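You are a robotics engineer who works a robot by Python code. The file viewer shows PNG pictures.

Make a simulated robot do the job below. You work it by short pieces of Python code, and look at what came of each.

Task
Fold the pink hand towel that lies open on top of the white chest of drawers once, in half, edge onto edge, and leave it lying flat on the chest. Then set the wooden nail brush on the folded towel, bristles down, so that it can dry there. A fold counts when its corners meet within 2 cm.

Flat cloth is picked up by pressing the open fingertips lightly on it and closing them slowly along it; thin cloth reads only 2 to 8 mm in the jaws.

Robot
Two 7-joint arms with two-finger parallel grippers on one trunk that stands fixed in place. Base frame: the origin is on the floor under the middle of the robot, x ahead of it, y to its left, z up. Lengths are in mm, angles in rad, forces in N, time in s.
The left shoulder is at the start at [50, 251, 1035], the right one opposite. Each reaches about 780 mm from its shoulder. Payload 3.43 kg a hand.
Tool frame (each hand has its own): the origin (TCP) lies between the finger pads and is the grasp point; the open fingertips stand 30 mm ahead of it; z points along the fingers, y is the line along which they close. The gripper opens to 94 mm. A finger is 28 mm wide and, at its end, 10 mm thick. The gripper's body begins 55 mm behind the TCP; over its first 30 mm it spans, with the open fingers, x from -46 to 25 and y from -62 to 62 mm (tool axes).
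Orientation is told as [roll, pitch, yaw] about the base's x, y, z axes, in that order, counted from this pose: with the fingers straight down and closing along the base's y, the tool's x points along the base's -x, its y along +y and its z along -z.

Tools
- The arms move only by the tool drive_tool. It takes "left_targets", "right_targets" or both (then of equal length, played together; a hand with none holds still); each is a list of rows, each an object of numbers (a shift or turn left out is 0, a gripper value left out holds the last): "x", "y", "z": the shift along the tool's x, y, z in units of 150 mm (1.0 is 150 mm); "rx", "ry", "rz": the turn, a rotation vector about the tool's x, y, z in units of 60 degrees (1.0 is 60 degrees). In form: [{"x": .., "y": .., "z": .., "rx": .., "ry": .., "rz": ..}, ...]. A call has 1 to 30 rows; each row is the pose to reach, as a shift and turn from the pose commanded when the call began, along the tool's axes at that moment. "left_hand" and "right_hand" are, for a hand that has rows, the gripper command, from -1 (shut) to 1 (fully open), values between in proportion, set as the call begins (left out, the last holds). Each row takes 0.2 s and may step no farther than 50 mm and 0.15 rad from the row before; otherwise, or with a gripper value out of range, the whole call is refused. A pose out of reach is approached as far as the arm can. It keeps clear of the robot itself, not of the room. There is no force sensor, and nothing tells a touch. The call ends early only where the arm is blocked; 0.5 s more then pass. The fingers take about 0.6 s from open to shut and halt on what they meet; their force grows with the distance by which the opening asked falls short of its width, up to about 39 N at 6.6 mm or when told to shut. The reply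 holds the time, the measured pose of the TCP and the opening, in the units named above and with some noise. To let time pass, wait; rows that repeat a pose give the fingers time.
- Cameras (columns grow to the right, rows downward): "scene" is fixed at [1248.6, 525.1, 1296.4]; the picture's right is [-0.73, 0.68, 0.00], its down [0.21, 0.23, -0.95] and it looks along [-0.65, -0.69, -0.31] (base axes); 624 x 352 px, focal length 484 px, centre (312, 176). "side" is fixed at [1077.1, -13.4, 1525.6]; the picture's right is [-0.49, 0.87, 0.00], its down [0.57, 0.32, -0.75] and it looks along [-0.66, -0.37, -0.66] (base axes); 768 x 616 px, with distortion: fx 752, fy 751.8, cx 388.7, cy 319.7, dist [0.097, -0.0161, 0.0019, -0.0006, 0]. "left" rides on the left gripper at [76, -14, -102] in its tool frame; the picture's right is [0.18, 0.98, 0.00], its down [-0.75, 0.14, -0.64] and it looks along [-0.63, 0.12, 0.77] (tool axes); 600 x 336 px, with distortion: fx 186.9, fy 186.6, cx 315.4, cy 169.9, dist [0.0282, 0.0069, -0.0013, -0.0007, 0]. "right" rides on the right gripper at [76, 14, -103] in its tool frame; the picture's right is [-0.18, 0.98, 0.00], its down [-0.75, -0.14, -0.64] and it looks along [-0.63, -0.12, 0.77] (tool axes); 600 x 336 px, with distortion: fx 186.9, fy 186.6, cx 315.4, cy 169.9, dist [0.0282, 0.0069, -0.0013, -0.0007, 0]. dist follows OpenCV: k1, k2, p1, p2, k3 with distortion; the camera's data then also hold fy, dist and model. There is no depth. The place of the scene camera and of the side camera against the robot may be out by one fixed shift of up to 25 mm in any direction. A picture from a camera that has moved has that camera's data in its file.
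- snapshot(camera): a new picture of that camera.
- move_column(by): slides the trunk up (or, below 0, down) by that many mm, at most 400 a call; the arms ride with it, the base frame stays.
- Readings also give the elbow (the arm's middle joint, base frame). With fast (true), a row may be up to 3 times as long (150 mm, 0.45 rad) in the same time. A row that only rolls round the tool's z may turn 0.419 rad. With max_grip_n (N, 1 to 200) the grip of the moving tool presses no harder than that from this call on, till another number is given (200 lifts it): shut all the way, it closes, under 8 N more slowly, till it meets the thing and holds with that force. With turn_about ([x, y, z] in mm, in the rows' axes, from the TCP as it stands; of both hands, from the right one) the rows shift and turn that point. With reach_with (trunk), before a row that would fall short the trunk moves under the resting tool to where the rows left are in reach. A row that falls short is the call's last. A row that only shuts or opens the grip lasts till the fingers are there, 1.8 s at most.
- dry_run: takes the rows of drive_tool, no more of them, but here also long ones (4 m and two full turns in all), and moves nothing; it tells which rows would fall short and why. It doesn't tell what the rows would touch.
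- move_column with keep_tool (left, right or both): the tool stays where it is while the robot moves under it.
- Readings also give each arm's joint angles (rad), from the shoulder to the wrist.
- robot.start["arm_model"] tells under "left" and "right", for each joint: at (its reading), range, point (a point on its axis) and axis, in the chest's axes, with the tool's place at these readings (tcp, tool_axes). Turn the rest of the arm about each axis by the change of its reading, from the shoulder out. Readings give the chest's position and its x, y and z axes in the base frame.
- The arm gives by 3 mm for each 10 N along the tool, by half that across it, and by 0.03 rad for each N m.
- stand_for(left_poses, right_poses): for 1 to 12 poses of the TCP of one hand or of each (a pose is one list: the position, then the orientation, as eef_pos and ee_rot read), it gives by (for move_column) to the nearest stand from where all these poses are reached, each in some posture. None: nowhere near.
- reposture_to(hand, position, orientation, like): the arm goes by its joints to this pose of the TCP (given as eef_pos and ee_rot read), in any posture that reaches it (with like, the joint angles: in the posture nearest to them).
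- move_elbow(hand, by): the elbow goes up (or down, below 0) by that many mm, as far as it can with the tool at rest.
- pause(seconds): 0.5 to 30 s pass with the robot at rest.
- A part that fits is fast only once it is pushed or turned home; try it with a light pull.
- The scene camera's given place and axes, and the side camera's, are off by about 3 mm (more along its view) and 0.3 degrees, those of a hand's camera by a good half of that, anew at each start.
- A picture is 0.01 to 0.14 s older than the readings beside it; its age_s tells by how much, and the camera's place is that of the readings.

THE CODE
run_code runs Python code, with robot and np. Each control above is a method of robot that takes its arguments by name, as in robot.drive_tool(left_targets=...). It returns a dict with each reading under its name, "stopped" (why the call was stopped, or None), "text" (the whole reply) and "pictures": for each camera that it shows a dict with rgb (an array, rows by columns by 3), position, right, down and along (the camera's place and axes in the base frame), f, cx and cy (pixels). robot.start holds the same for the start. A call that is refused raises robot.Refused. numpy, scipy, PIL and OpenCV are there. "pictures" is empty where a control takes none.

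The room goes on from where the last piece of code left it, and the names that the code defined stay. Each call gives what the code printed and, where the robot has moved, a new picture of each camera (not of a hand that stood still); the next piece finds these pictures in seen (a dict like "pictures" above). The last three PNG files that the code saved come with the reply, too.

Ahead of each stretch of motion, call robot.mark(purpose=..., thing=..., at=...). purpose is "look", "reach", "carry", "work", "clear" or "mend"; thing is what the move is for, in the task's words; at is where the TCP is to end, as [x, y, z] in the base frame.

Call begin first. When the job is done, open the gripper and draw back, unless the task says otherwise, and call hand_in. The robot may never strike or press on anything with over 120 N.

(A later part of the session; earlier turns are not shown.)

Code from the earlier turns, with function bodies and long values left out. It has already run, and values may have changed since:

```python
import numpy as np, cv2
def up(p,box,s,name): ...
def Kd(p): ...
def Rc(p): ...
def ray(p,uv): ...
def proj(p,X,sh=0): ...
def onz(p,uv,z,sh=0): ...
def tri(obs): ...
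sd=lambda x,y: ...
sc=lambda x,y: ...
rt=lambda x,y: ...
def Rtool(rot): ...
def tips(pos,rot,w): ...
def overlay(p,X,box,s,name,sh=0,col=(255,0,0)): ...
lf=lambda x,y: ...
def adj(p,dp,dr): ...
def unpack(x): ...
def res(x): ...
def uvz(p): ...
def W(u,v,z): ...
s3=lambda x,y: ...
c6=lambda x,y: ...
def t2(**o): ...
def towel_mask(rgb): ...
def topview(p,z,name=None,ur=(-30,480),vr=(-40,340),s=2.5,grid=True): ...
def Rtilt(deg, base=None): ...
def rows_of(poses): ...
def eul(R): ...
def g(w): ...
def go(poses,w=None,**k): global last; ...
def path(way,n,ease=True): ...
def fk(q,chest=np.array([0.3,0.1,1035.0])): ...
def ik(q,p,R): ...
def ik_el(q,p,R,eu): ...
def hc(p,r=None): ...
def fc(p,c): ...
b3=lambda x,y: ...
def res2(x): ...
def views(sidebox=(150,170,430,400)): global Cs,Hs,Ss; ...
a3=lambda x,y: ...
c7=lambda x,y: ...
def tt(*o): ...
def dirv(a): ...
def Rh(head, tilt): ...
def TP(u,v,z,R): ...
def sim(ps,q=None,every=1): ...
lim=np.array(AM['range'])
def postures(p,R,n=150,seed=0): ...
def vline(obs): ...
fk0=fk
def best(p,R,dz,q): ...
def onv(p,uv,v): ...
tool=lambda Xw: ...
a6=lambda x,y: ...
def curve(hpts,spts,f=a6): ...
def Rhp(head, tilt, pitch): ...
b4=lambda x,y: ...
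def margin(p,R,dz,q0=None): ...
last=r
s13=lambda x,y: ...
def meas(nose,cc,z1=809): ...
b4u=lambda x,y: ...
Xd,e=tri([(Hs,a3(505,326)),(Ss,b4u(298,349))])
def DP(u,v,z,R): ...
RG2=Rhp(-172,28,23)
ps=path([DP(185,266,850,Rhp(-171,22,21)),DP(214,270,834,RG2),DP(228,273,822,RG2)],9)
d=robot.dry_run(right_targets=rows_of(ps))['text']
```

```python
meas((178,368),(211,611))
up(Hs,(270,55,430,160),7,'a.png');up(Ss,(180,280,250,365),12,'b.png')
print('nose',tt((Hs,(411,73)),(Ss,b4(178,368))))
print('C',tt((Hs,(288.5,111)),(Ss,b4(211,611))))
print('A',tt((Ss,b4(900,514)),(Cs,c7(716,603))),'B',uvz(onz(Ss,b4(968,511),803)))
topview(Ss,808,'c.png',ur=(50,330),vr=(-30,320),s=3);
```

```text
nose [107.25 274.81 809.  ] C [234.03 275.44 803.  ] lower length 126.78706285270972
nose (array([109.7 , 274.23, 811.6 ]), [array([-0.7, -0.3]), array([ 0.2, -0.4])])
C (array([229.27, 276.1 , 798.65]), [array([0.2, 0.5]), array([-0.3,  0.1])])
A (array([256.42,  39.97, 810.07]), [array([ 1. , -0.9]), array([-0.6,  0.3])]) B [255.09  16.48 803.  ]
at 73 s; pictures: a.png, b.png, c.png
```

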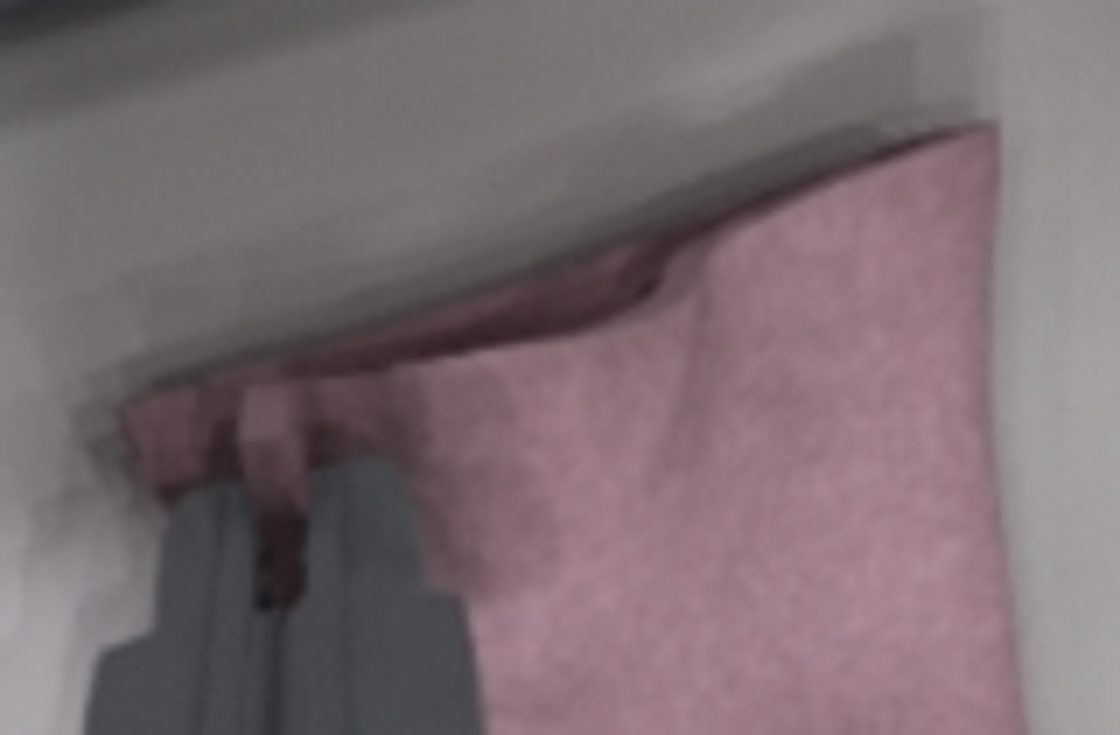

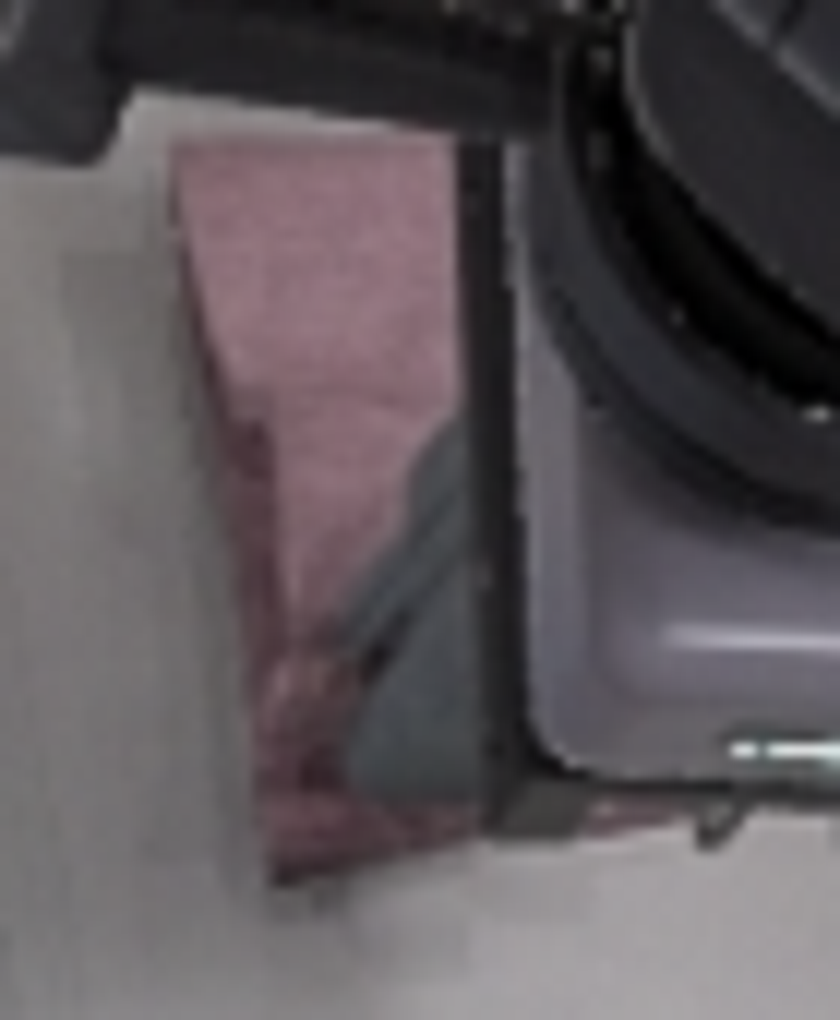

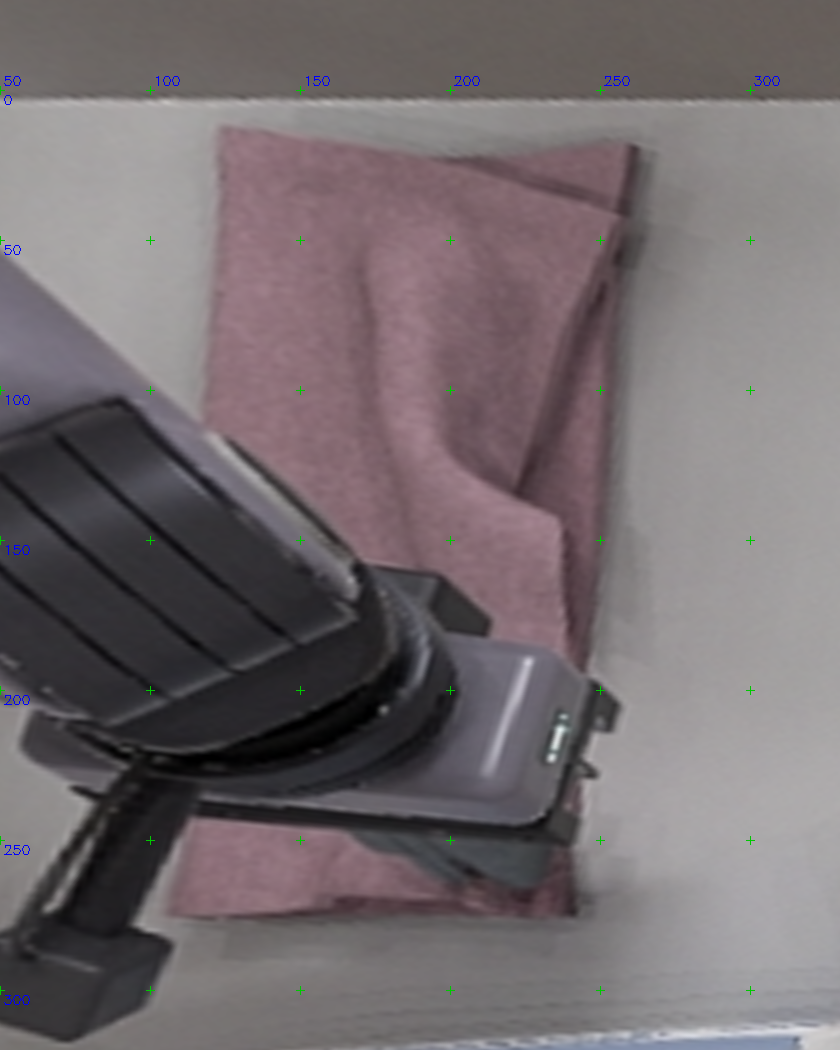

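```python
robot.mark(purpose='clear',thing='pink hand towel',at=[float(x) for x in TP(236,246,850,RG2)[0]])
r=go([TP(225,251.5,818,RG2)],w=17)
r=go(path([TP(235,248,835,RG2),TP(238,240,858,Rhp(-170,22,22))],4))
views((150,200,430,400))
topview(Hs,808,'a.png',ur=(70,290),vr=(120,320),s=4);
```

```text
t 74.2 tcp [239.79 240.73 843.1 ] err [ 0.32 -0.97  0.72] rot err [-0.01  0.33 -0.08] w 17.4 elbow [ 160.63  -50.7  1031.8 ] chest z 913.9
max step 15.1 0.052
t 75.4 tcp [249.32 230.32 883.2 ] err [-0.89 -0.43 -0.59] rot err [ 0.02 -0.05 -0.01] w 17.4 elbow [ 149.22  -58.55 1046.5 ] chest z 913.9
at 75 s; pictures: scene, right, side, b.png, c.png, a.png
```

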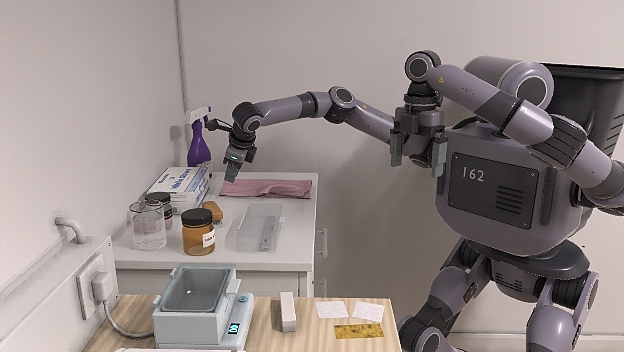

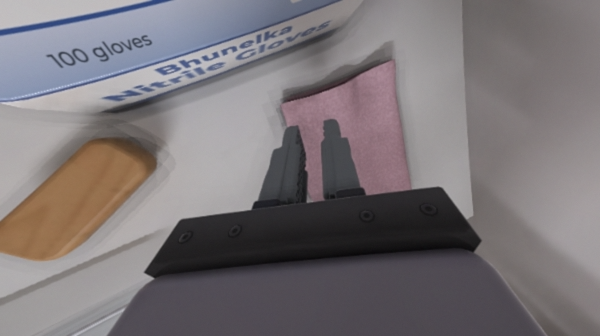

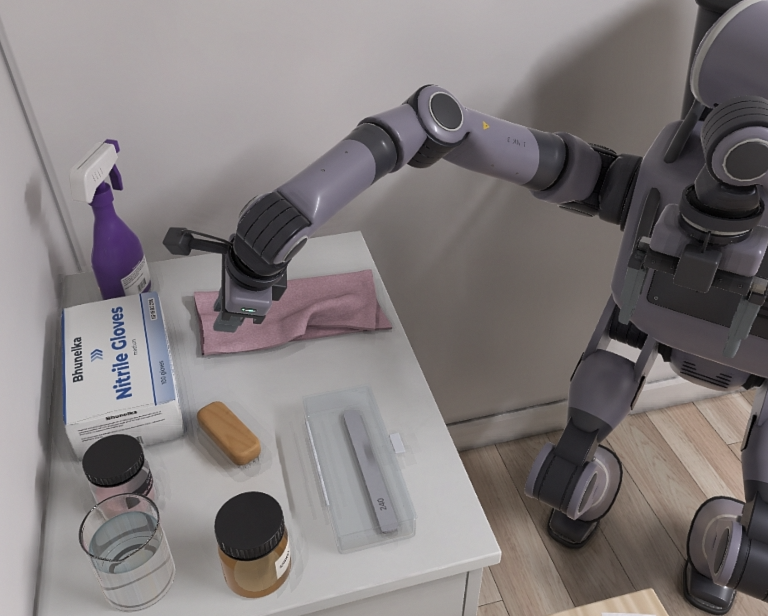

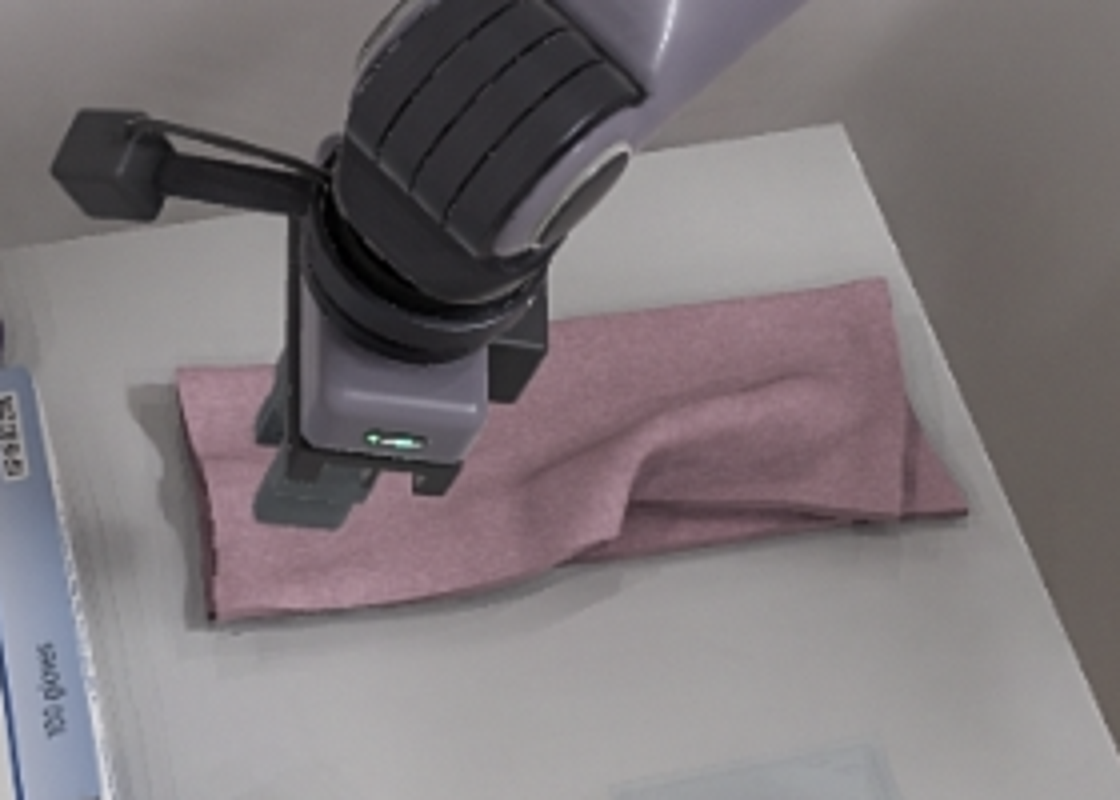

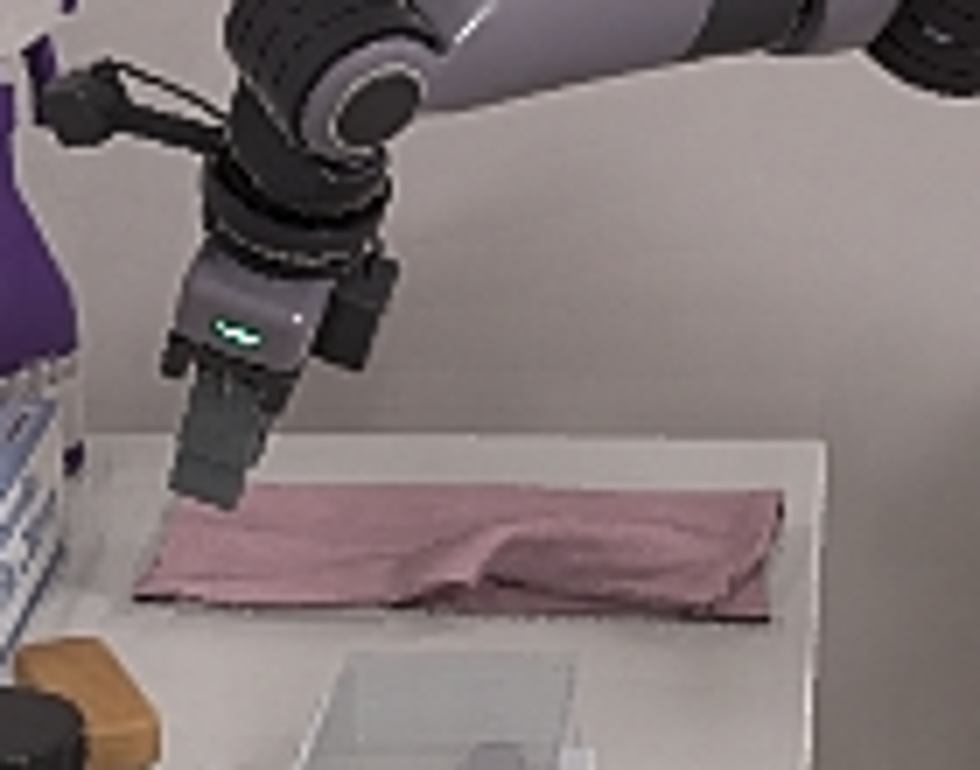

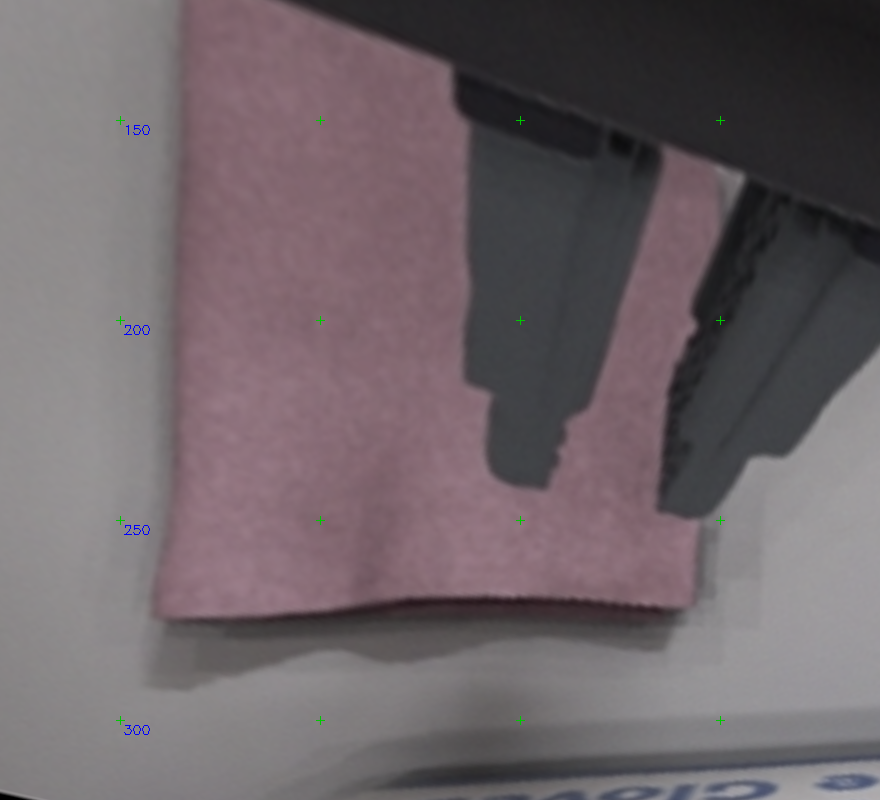

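```python
views((150,200,400,400))
```

```text
at 75 s; pictures: a.png, b.png, c.png
```

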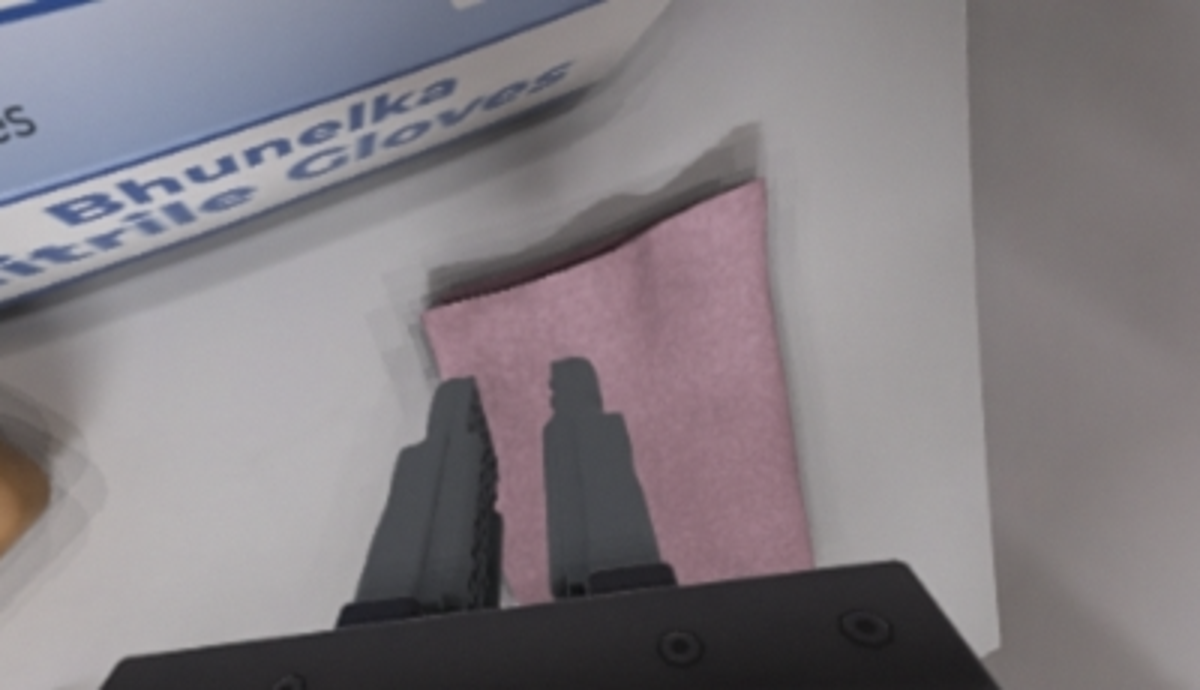

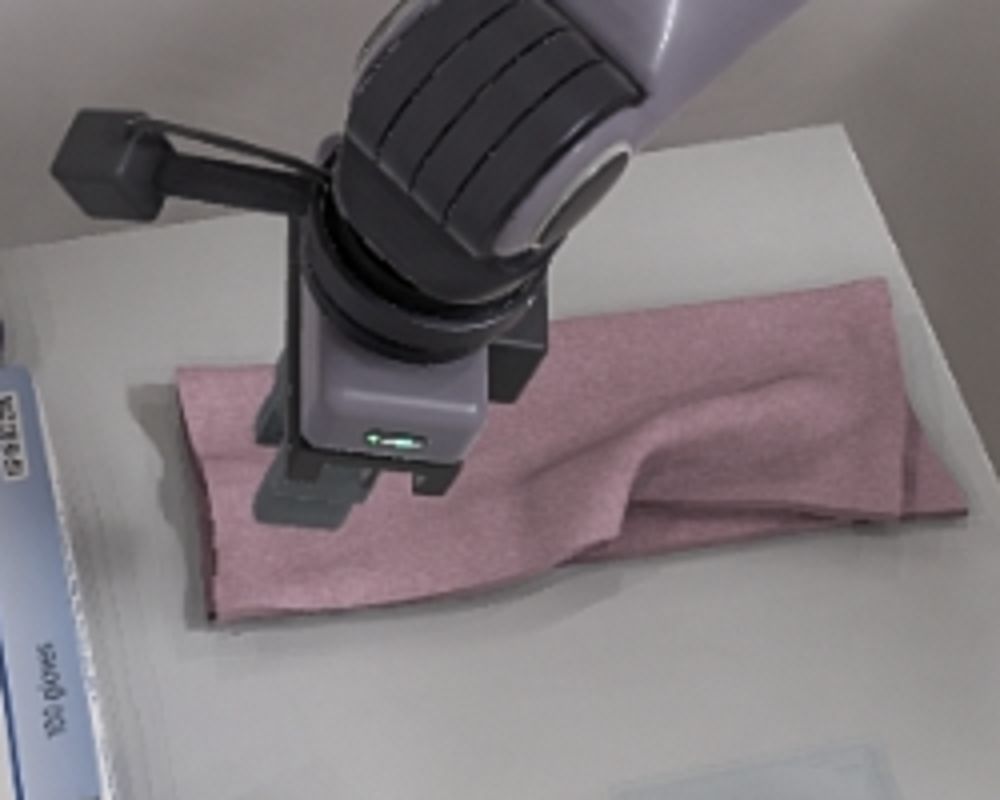

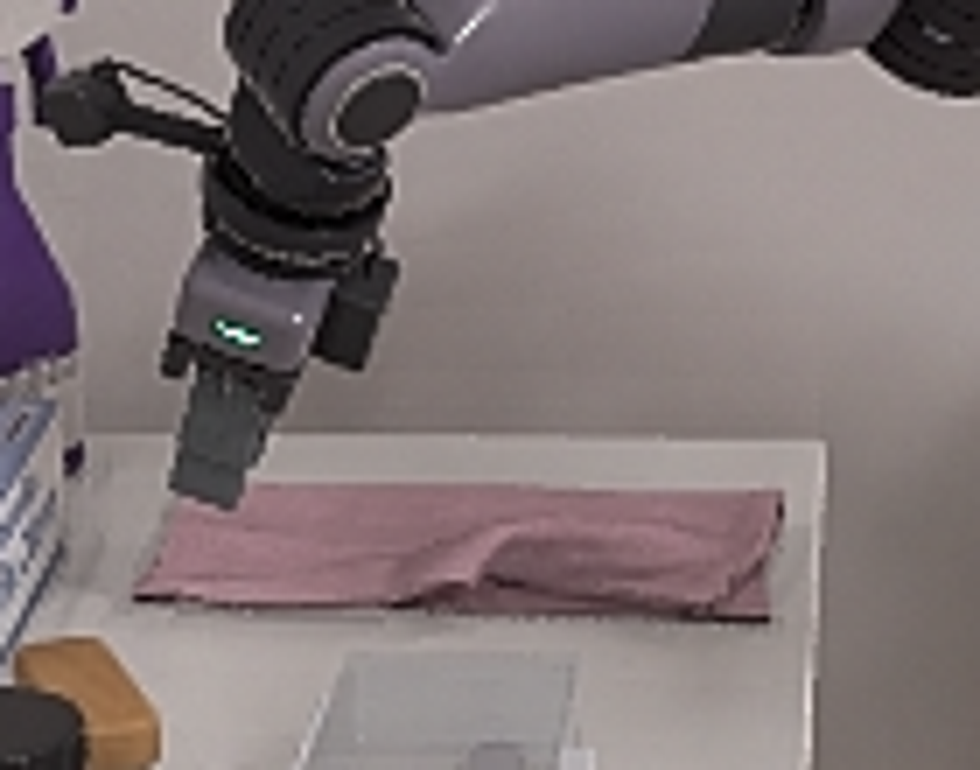

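```python
topview(Ss,808,'a.png',ur=(80,320),vr=(-20,300),s=3)
up(Ss,(290,260,410,350),9,'b.png')
up(Cs,(260,170,325,205),16,'c.png')
print(last['right_joint angles'], lim)
```

```text
[-0.916, 2.489, 0.546, 0.864, 1.787, -1.548, -2.323] [[-1.15  2.97]
 [-0.4   2.57]
 [-2.57  2.57]
 [ 0.03  2.51]
 [-2.86  2.86]
 [-2.01  2.01]
 [-3.    3.  ]]
at 75 s; pictures: a.png, b.png, c.png
```

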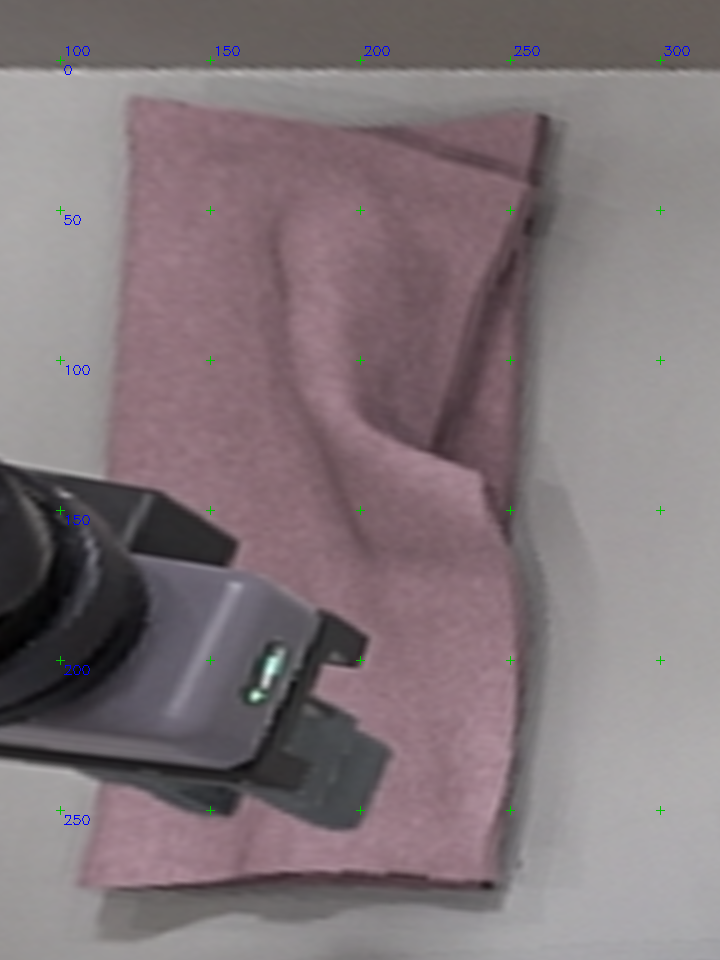

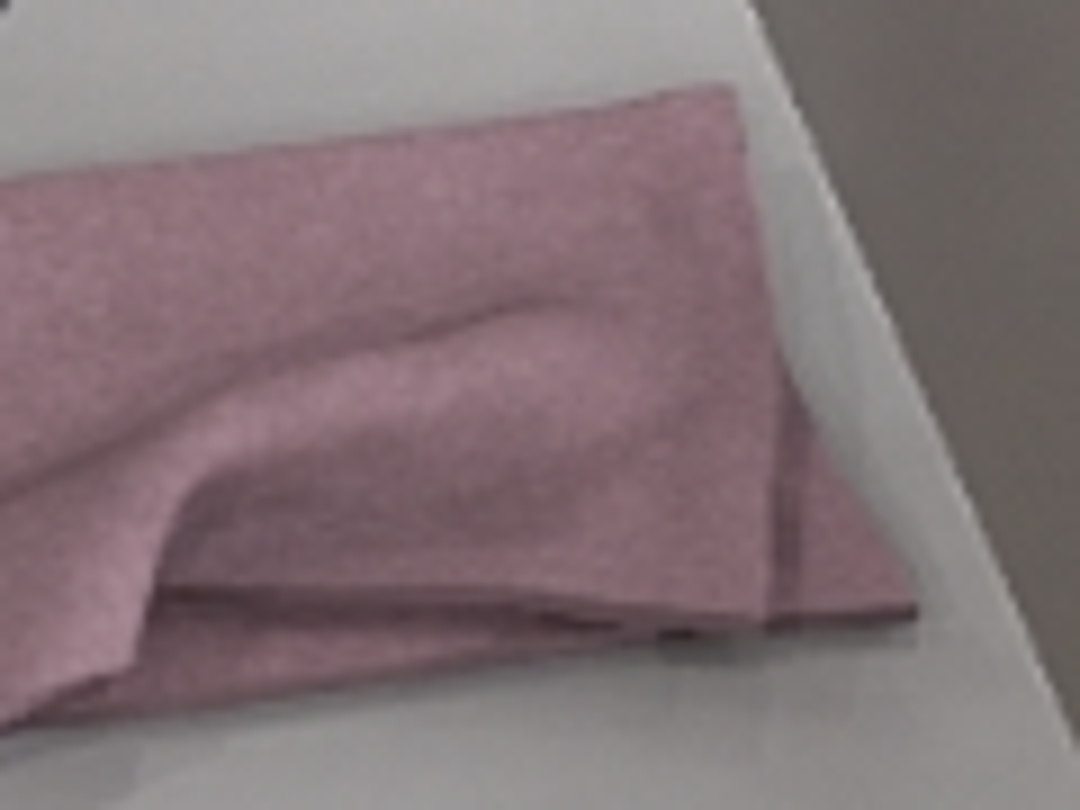

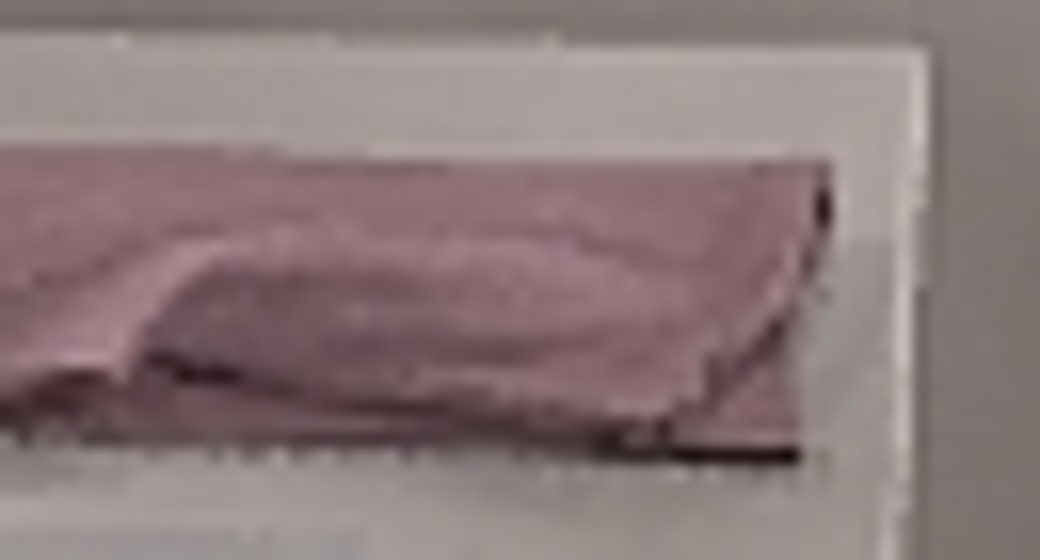

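```python
b9=lambda x,y:(290+x/9-.5,260+y/9-.5)
c16=lambda x,y:(260+x/16-.5,170+y/16-.5)
print('A',tt((Ss,b9(766,622)),(Cs,c16(668,424))))
print('B',tt((Ss,b9(918,606)),(Cs,c16(800,450))))
print('F',tt((Ss,b9(735,85)),(Cs,c16(830,165))))
print('pleat tip',tt((Ss,b9(135,663)),(Cs,c16(125,378))))
print('pleat in',tt((Ss,b9(158,588)),(Cs,c16(145,356))))
print('ridge',tt((Ss,b9(215,460)),(Cs,c16(215,258))))
for z in (803,809,813):
    print(z,[uvz(onz(Ss,b9(*q),z)).round(0) for q in [(766,622),(772,500),(780,370),(640,610),(520,590),(350,585),(918,606),(850,490)]])
for h in (-90,-75,-60):
    for t in (-10,-25):
        R=Rh(h,t);p,_=TP(243,44,812,R)
        m,q=margin(p,R,-120);print(h,t,m,q.round(2))
```

```text
A (array([258.08,  40.79, 809.98]), [array([ 0.6, -0.6]), array([-0.3,  0.2])])
B (array([257.04,  16.98, 805.66]), [array([ 0., -0.]), array([0., 0.])])
F (array([136.13,  14.85, 817.69]), [array([-0.2,  0.2]), array([ 0.1, -0.1])])
pleat tip (array([243.42, 136.64, 812.16]), [array([ 0.5, -0.4]), array([-0.3,  0.1])])
pleat in (array([229.75, 132.4 , 812.62]), [array([-0.9,  0.7]), array([ 0.5, -0.3])])
ridge (array([220.13, 120.56, 827.83]), [array([-1. ,  0.8]), array([ 0.5, -0.3])])
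803 [array([251.,  40., 803.]), array([224.,  32., 803.]), array([193.,  22., 803.]), array([243.,  58., 803.]), array([234.,  75., 803.]), array([225., 101., 803.]), array([254.,  16., 803.]), array([225.,  19., 803.])]
809 [array([258.,  42., 809.]), array([230.,  33., 809.]), array([200.,  24., 809.]), array([250.,  60., 809.]), array([240.,  77., 809.]), array([232., 102., 809.]), array([261.,  18., 809.]), array([231.,  21., 809.])]
813 [array([262.,  43., 813.]), array([235.,  35., 813.]), array([204.,  25., 813.]), array([254.,  61., 813.]), array([245.,  77., 813.]), array([236., 102., 813.]), array([265.,  19., 813.]), array([236.,  22., 813.])]
-90 -10 0.558 [-0.22  2.01  0.33  1.93  1.83 -1.45 -0.31]
-90 -25 0.354 [-0.03  2.21  0.06  2.16  1.67 -1.16 -0.1 ]
-75 -10 0.53 [-0.28  2.04  0.38  1.91  1.84 -1.48 -0.04]
-75 -25 0.403 [-0.19  2.16  0.25  2.11  1.64 -1.36  0.18]
-60 -10 0.501 [-0.33  2.06  0.41  1.88  1.86 -1.51  0.22]
-60 -25 0.452 [-0.4   2.11  0.48  2.04  1.63 -1.56  0.43]
at 75 s; pictures: none, as the robot has not moved
```

```python
RJ=Rh(180,20)
qn=np.array(last['right_joint angles'])
for tip in [(250,43,806),(255,18,812)]:
    p,_=TP(*tip,RJ); m,q=margin(p,RJ,-120,qn); t_,Rr,ps_,ax=fk0(q); print(m,q.round(2),'elbow',uvz(ps_[3])-[0,0,120])
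ps=path([TP(248,120,858,Rhp(-176,21,8)),TP(251,43,830,RJ)],9)
r=robot.dry_run(right_targets=rows_of(ps+[TP(250,43,806,RJ),TP(255,18,812,RJ)]));print(r['text'])
q=sim([(p+[0,0,120],R) for p,R in ps+[TP(250,43,806,RJ),TP(255,18,812,RJ)]],every=2)
```

```text
0.313 [-0.65  2.25  0.58  1.65  1.97 -1.69 -1.92] elbow [  65.43  -72.91 1061.51]
0.308 [-0.6   2.26  0.59  1.74  2.   -1.7  -1.85] elbow [  62.41  -77.67 1068.03]
max step 28.0 0.056
every row is in reach
tip [239.33 227.37 978.28] wrist [ 327.89  163.75 1169.35] el [ 146.18  -60.44 1174.13] [-0.89  2.48  0.55  0.92  1.8  -1.57 -2.3 ]
tip [243.45 183.05 978.57] wrist [ 328.51  134.91 1175.67] el [ 123.22  -67.65 1187.33] [-0.78  2.43  0.55  1.11  1.83 -1.64 -2.22]
tip [247.67 125.32 978.06] wrist [ 328.11   98.24 1181.03] el [  98.1   -75.45 1196.39] [-0.68  2.37  0.56  1.32  1.91 -1.72 -2.12]
tip [250.15  73.52 965.41] wrist [ 327.24   63.45 1171.22] el [  77.61  -79.22 1196.49] [-0.62  2.32  0.57  1.51  1.97 -1.74 -2.02]
tip [251.  43. 950.] wrist [ 326.23   43.   1156.74] el [  67.22  -79.22 1192.57] [-0.6   2.28  0.57  1.62  2.01 -1.73 -1.95]
tip [255.  18. 932.] wrist [ 330.23   18.   1138.74] el [  63.39  -79.02 1190.61] [-0.59  2.27  0.57  1.74  2.01 -1.69 -1.85]
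at 75 s; pictures: scene, side
```

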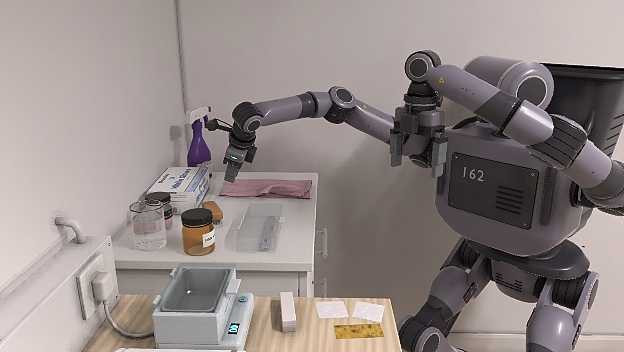

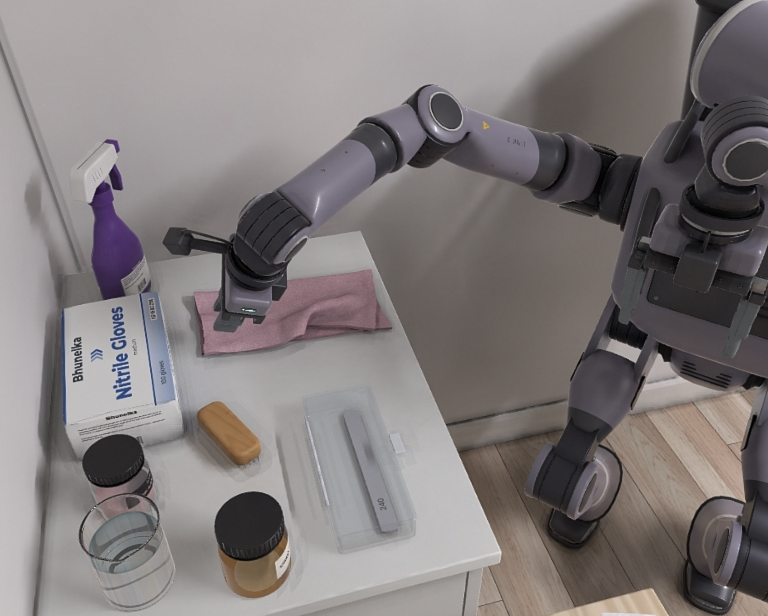

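```python
robot.mark(purpose='mend',thing='front corner of the pink hand towel',at=list(map(float,TP(250,43,822,RJ)[0])))
ps=path([TP(248,120,855,Rhp(-176,21,8)),TP(251,43,822,RJ)],9)
go(ps,w=22)
views((270,230,430,370))
```

```text
max step 28.0 0.057
t 77.6 tcp [259.58  43.7  850.3 ] err [-1.68  0.7   0.11] rot err [ 0.   -0.16  0.29] w 21.6 elbow [  66.18  -78.82 1072.1 ] chest z 913.8
at 78 s; pictures: scene, right, side, a.png, b.png, c.png
```

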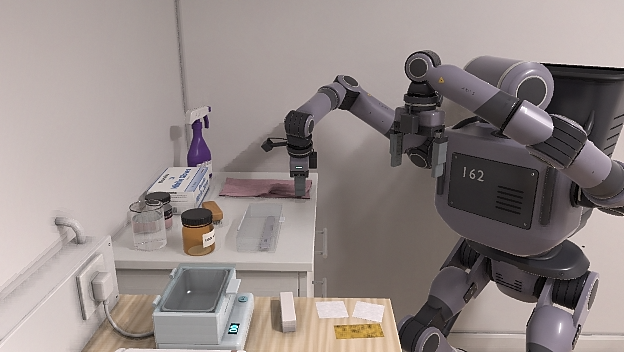

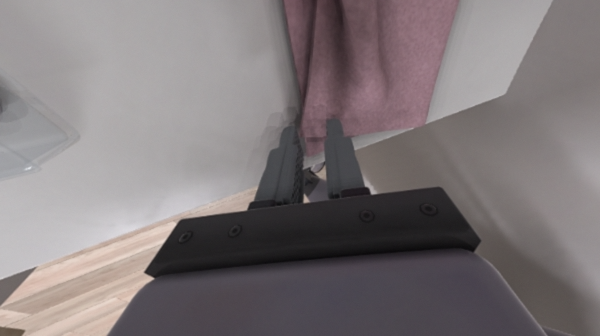

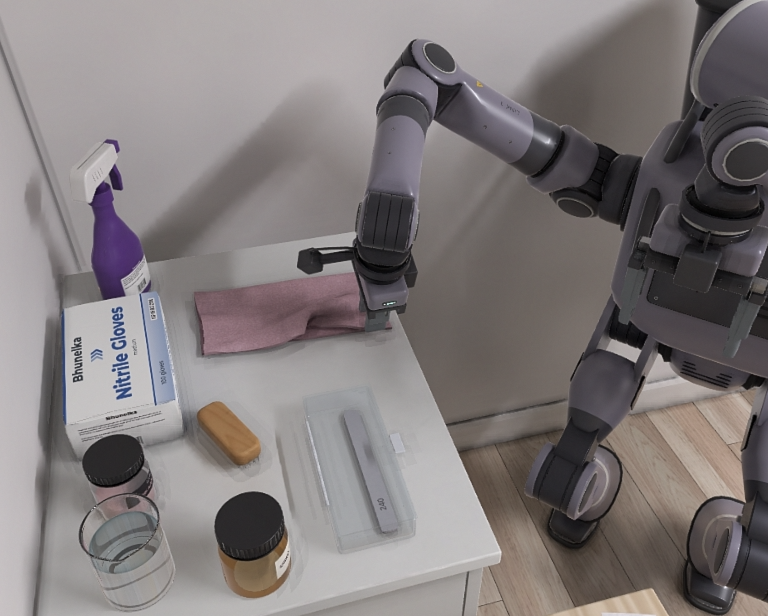

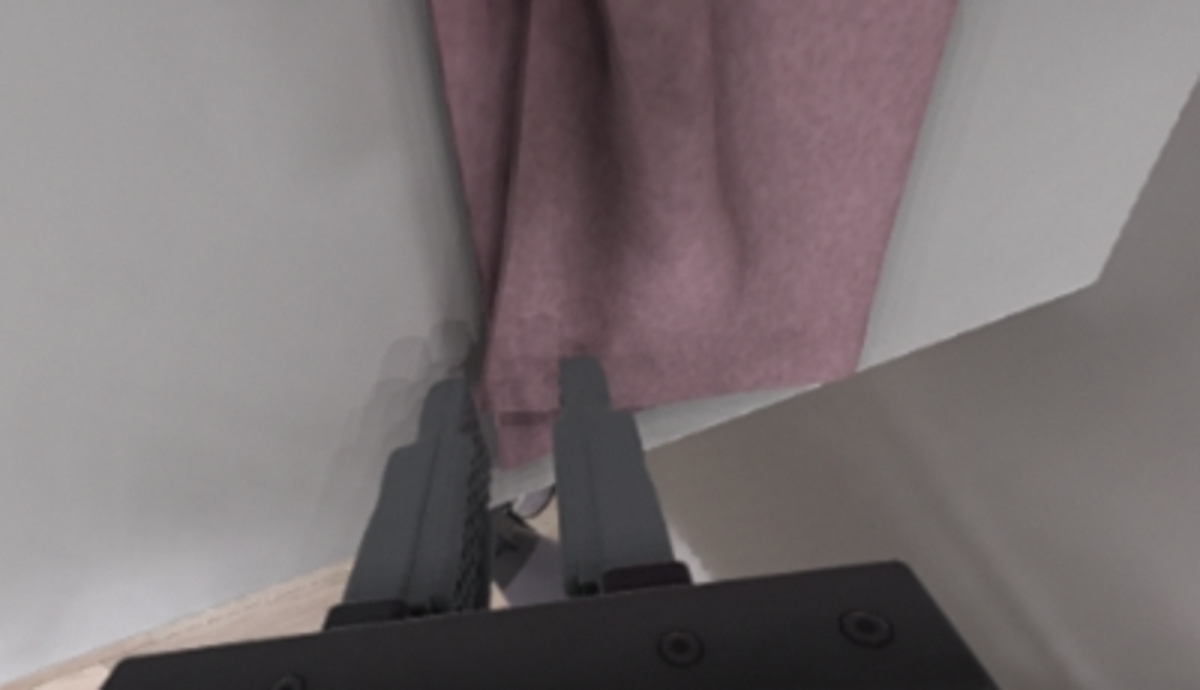

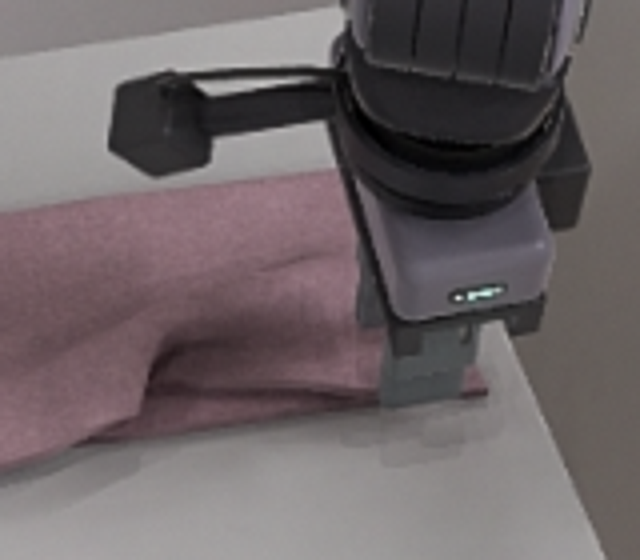

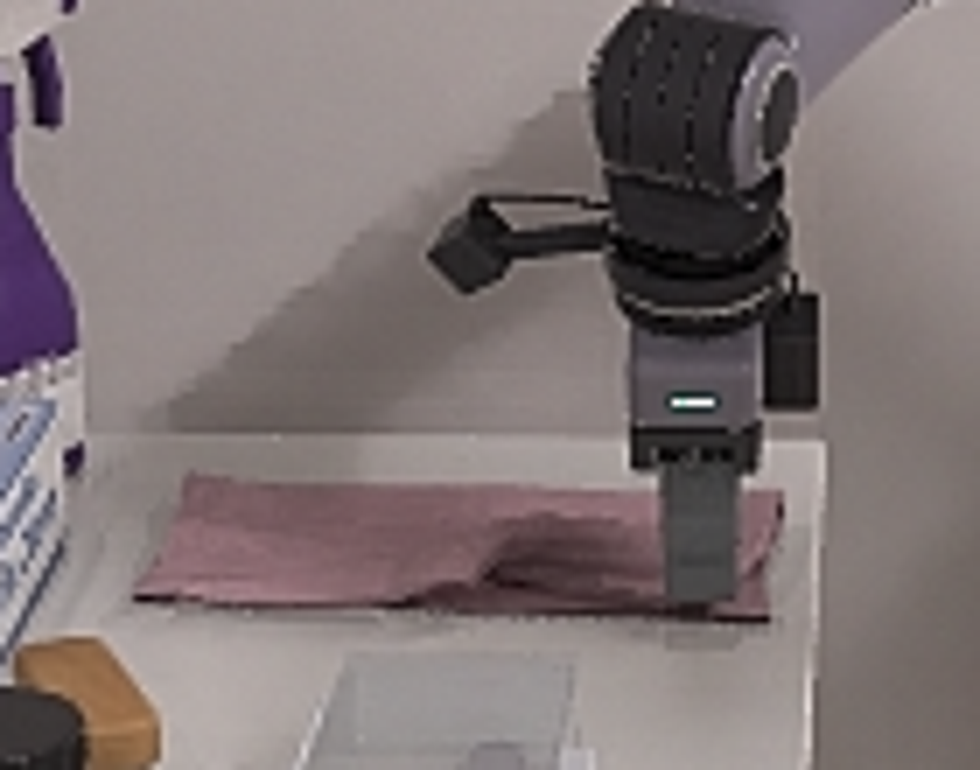

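```python
Sprev=Ss
up(Hs,(270,90,360,170),12,'a.png')
Rm=Rtool(last['right_ee_rot']);pm=np.array(last['right_eef_pos'])
w=21.6
for nm,(x,y) in dict(lo_in=(14,-w/2),lo_out=(14,-w/2-10),up_in=(14,w/2),up_out=(14,w/2+10)).items():
    X=pm+Rm@np.array([x,y,30]); px=np.array(proj(Hs,X)).ravel()[:2]
    print(nm,uvz(X),'px12',((px-[270,90]+.5)*12).round(0))
for nm,X in dict(A=(258,41,810),B=(255,17,803)).items():
    px=np.array(proj(Hs,W(*X))).ravel()[:2];print(nm,((px-[270,90]+.5)*12).round(0))
```

```text
lo_in [259.61  57.76 818.44] px12 [288. 402.]
lo_out [269.01  57.72 815.04] px12 [132. 429.]
up_in [239.29  57.85 825.79] px12 [631. 341.]
up_out [229.89  57.89 829.19] px12 [794. 312.]
A [340. 571.]
B [424. 784.]
at 78 s; pictures: a.png
```

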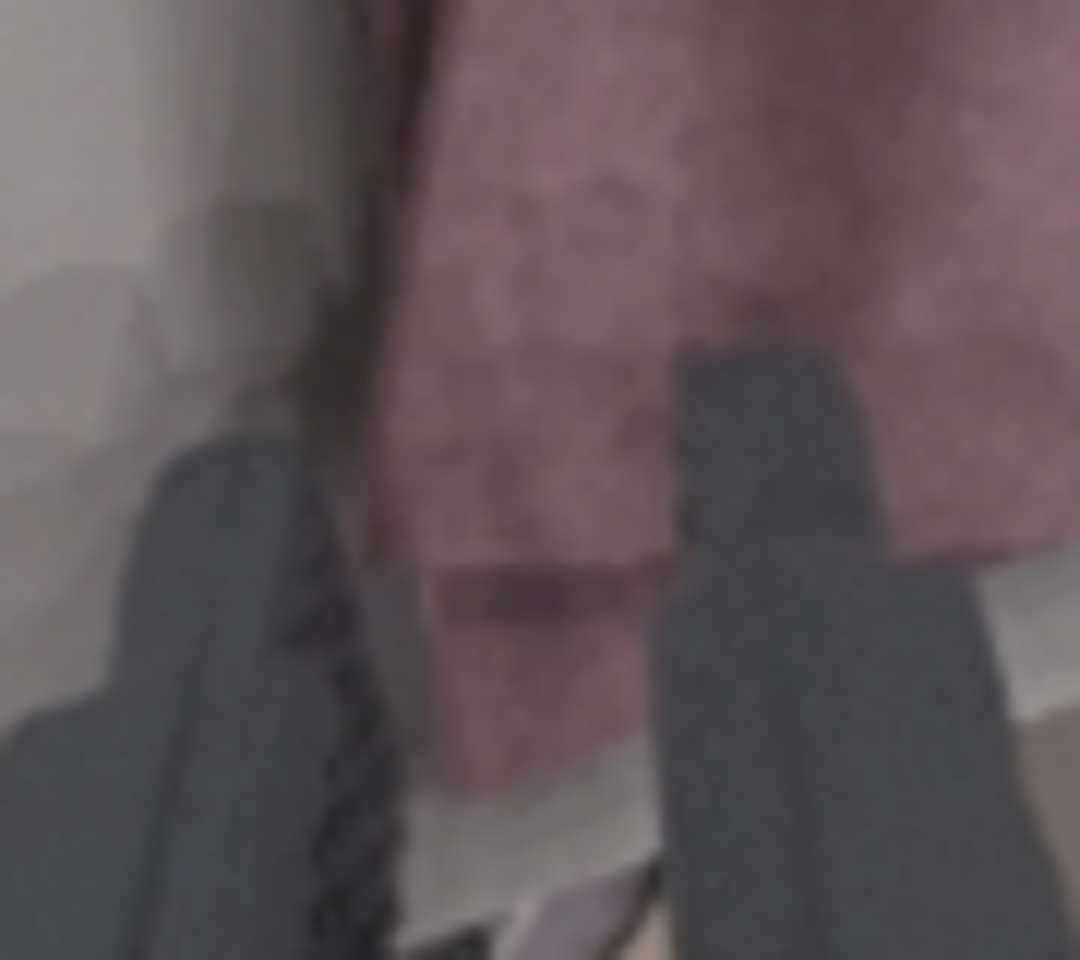

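```python
robot.mark(purpose='mend',thing='front corner of the pink hand towel',at=list(map(float,TP(254,43,806,RJ)[0])))
go(path([TP(254.5,43,814,RJ),TP(254,43,805.8,RJ)],4))
views((270,230,430,370))
up(Hs,(260,80,370,170),10,'a.png');up(Ss,(330,290,410,350),12,'b.png');up(Cs,(270,170,325,210),16,'c.png')
```

```text
max step 5.2 0.0
t 78.7 tcp [263.26  42.87 835.  ] err [-1.   -0.13  1.01] rot err [-0.04 -0.04  0.12] w 21.2 elbow [  68.56  -75.84 1065.8 ] chest z 913.9
at 79 s; pictures: scene, right, side, a.png, b.png, c.png
```

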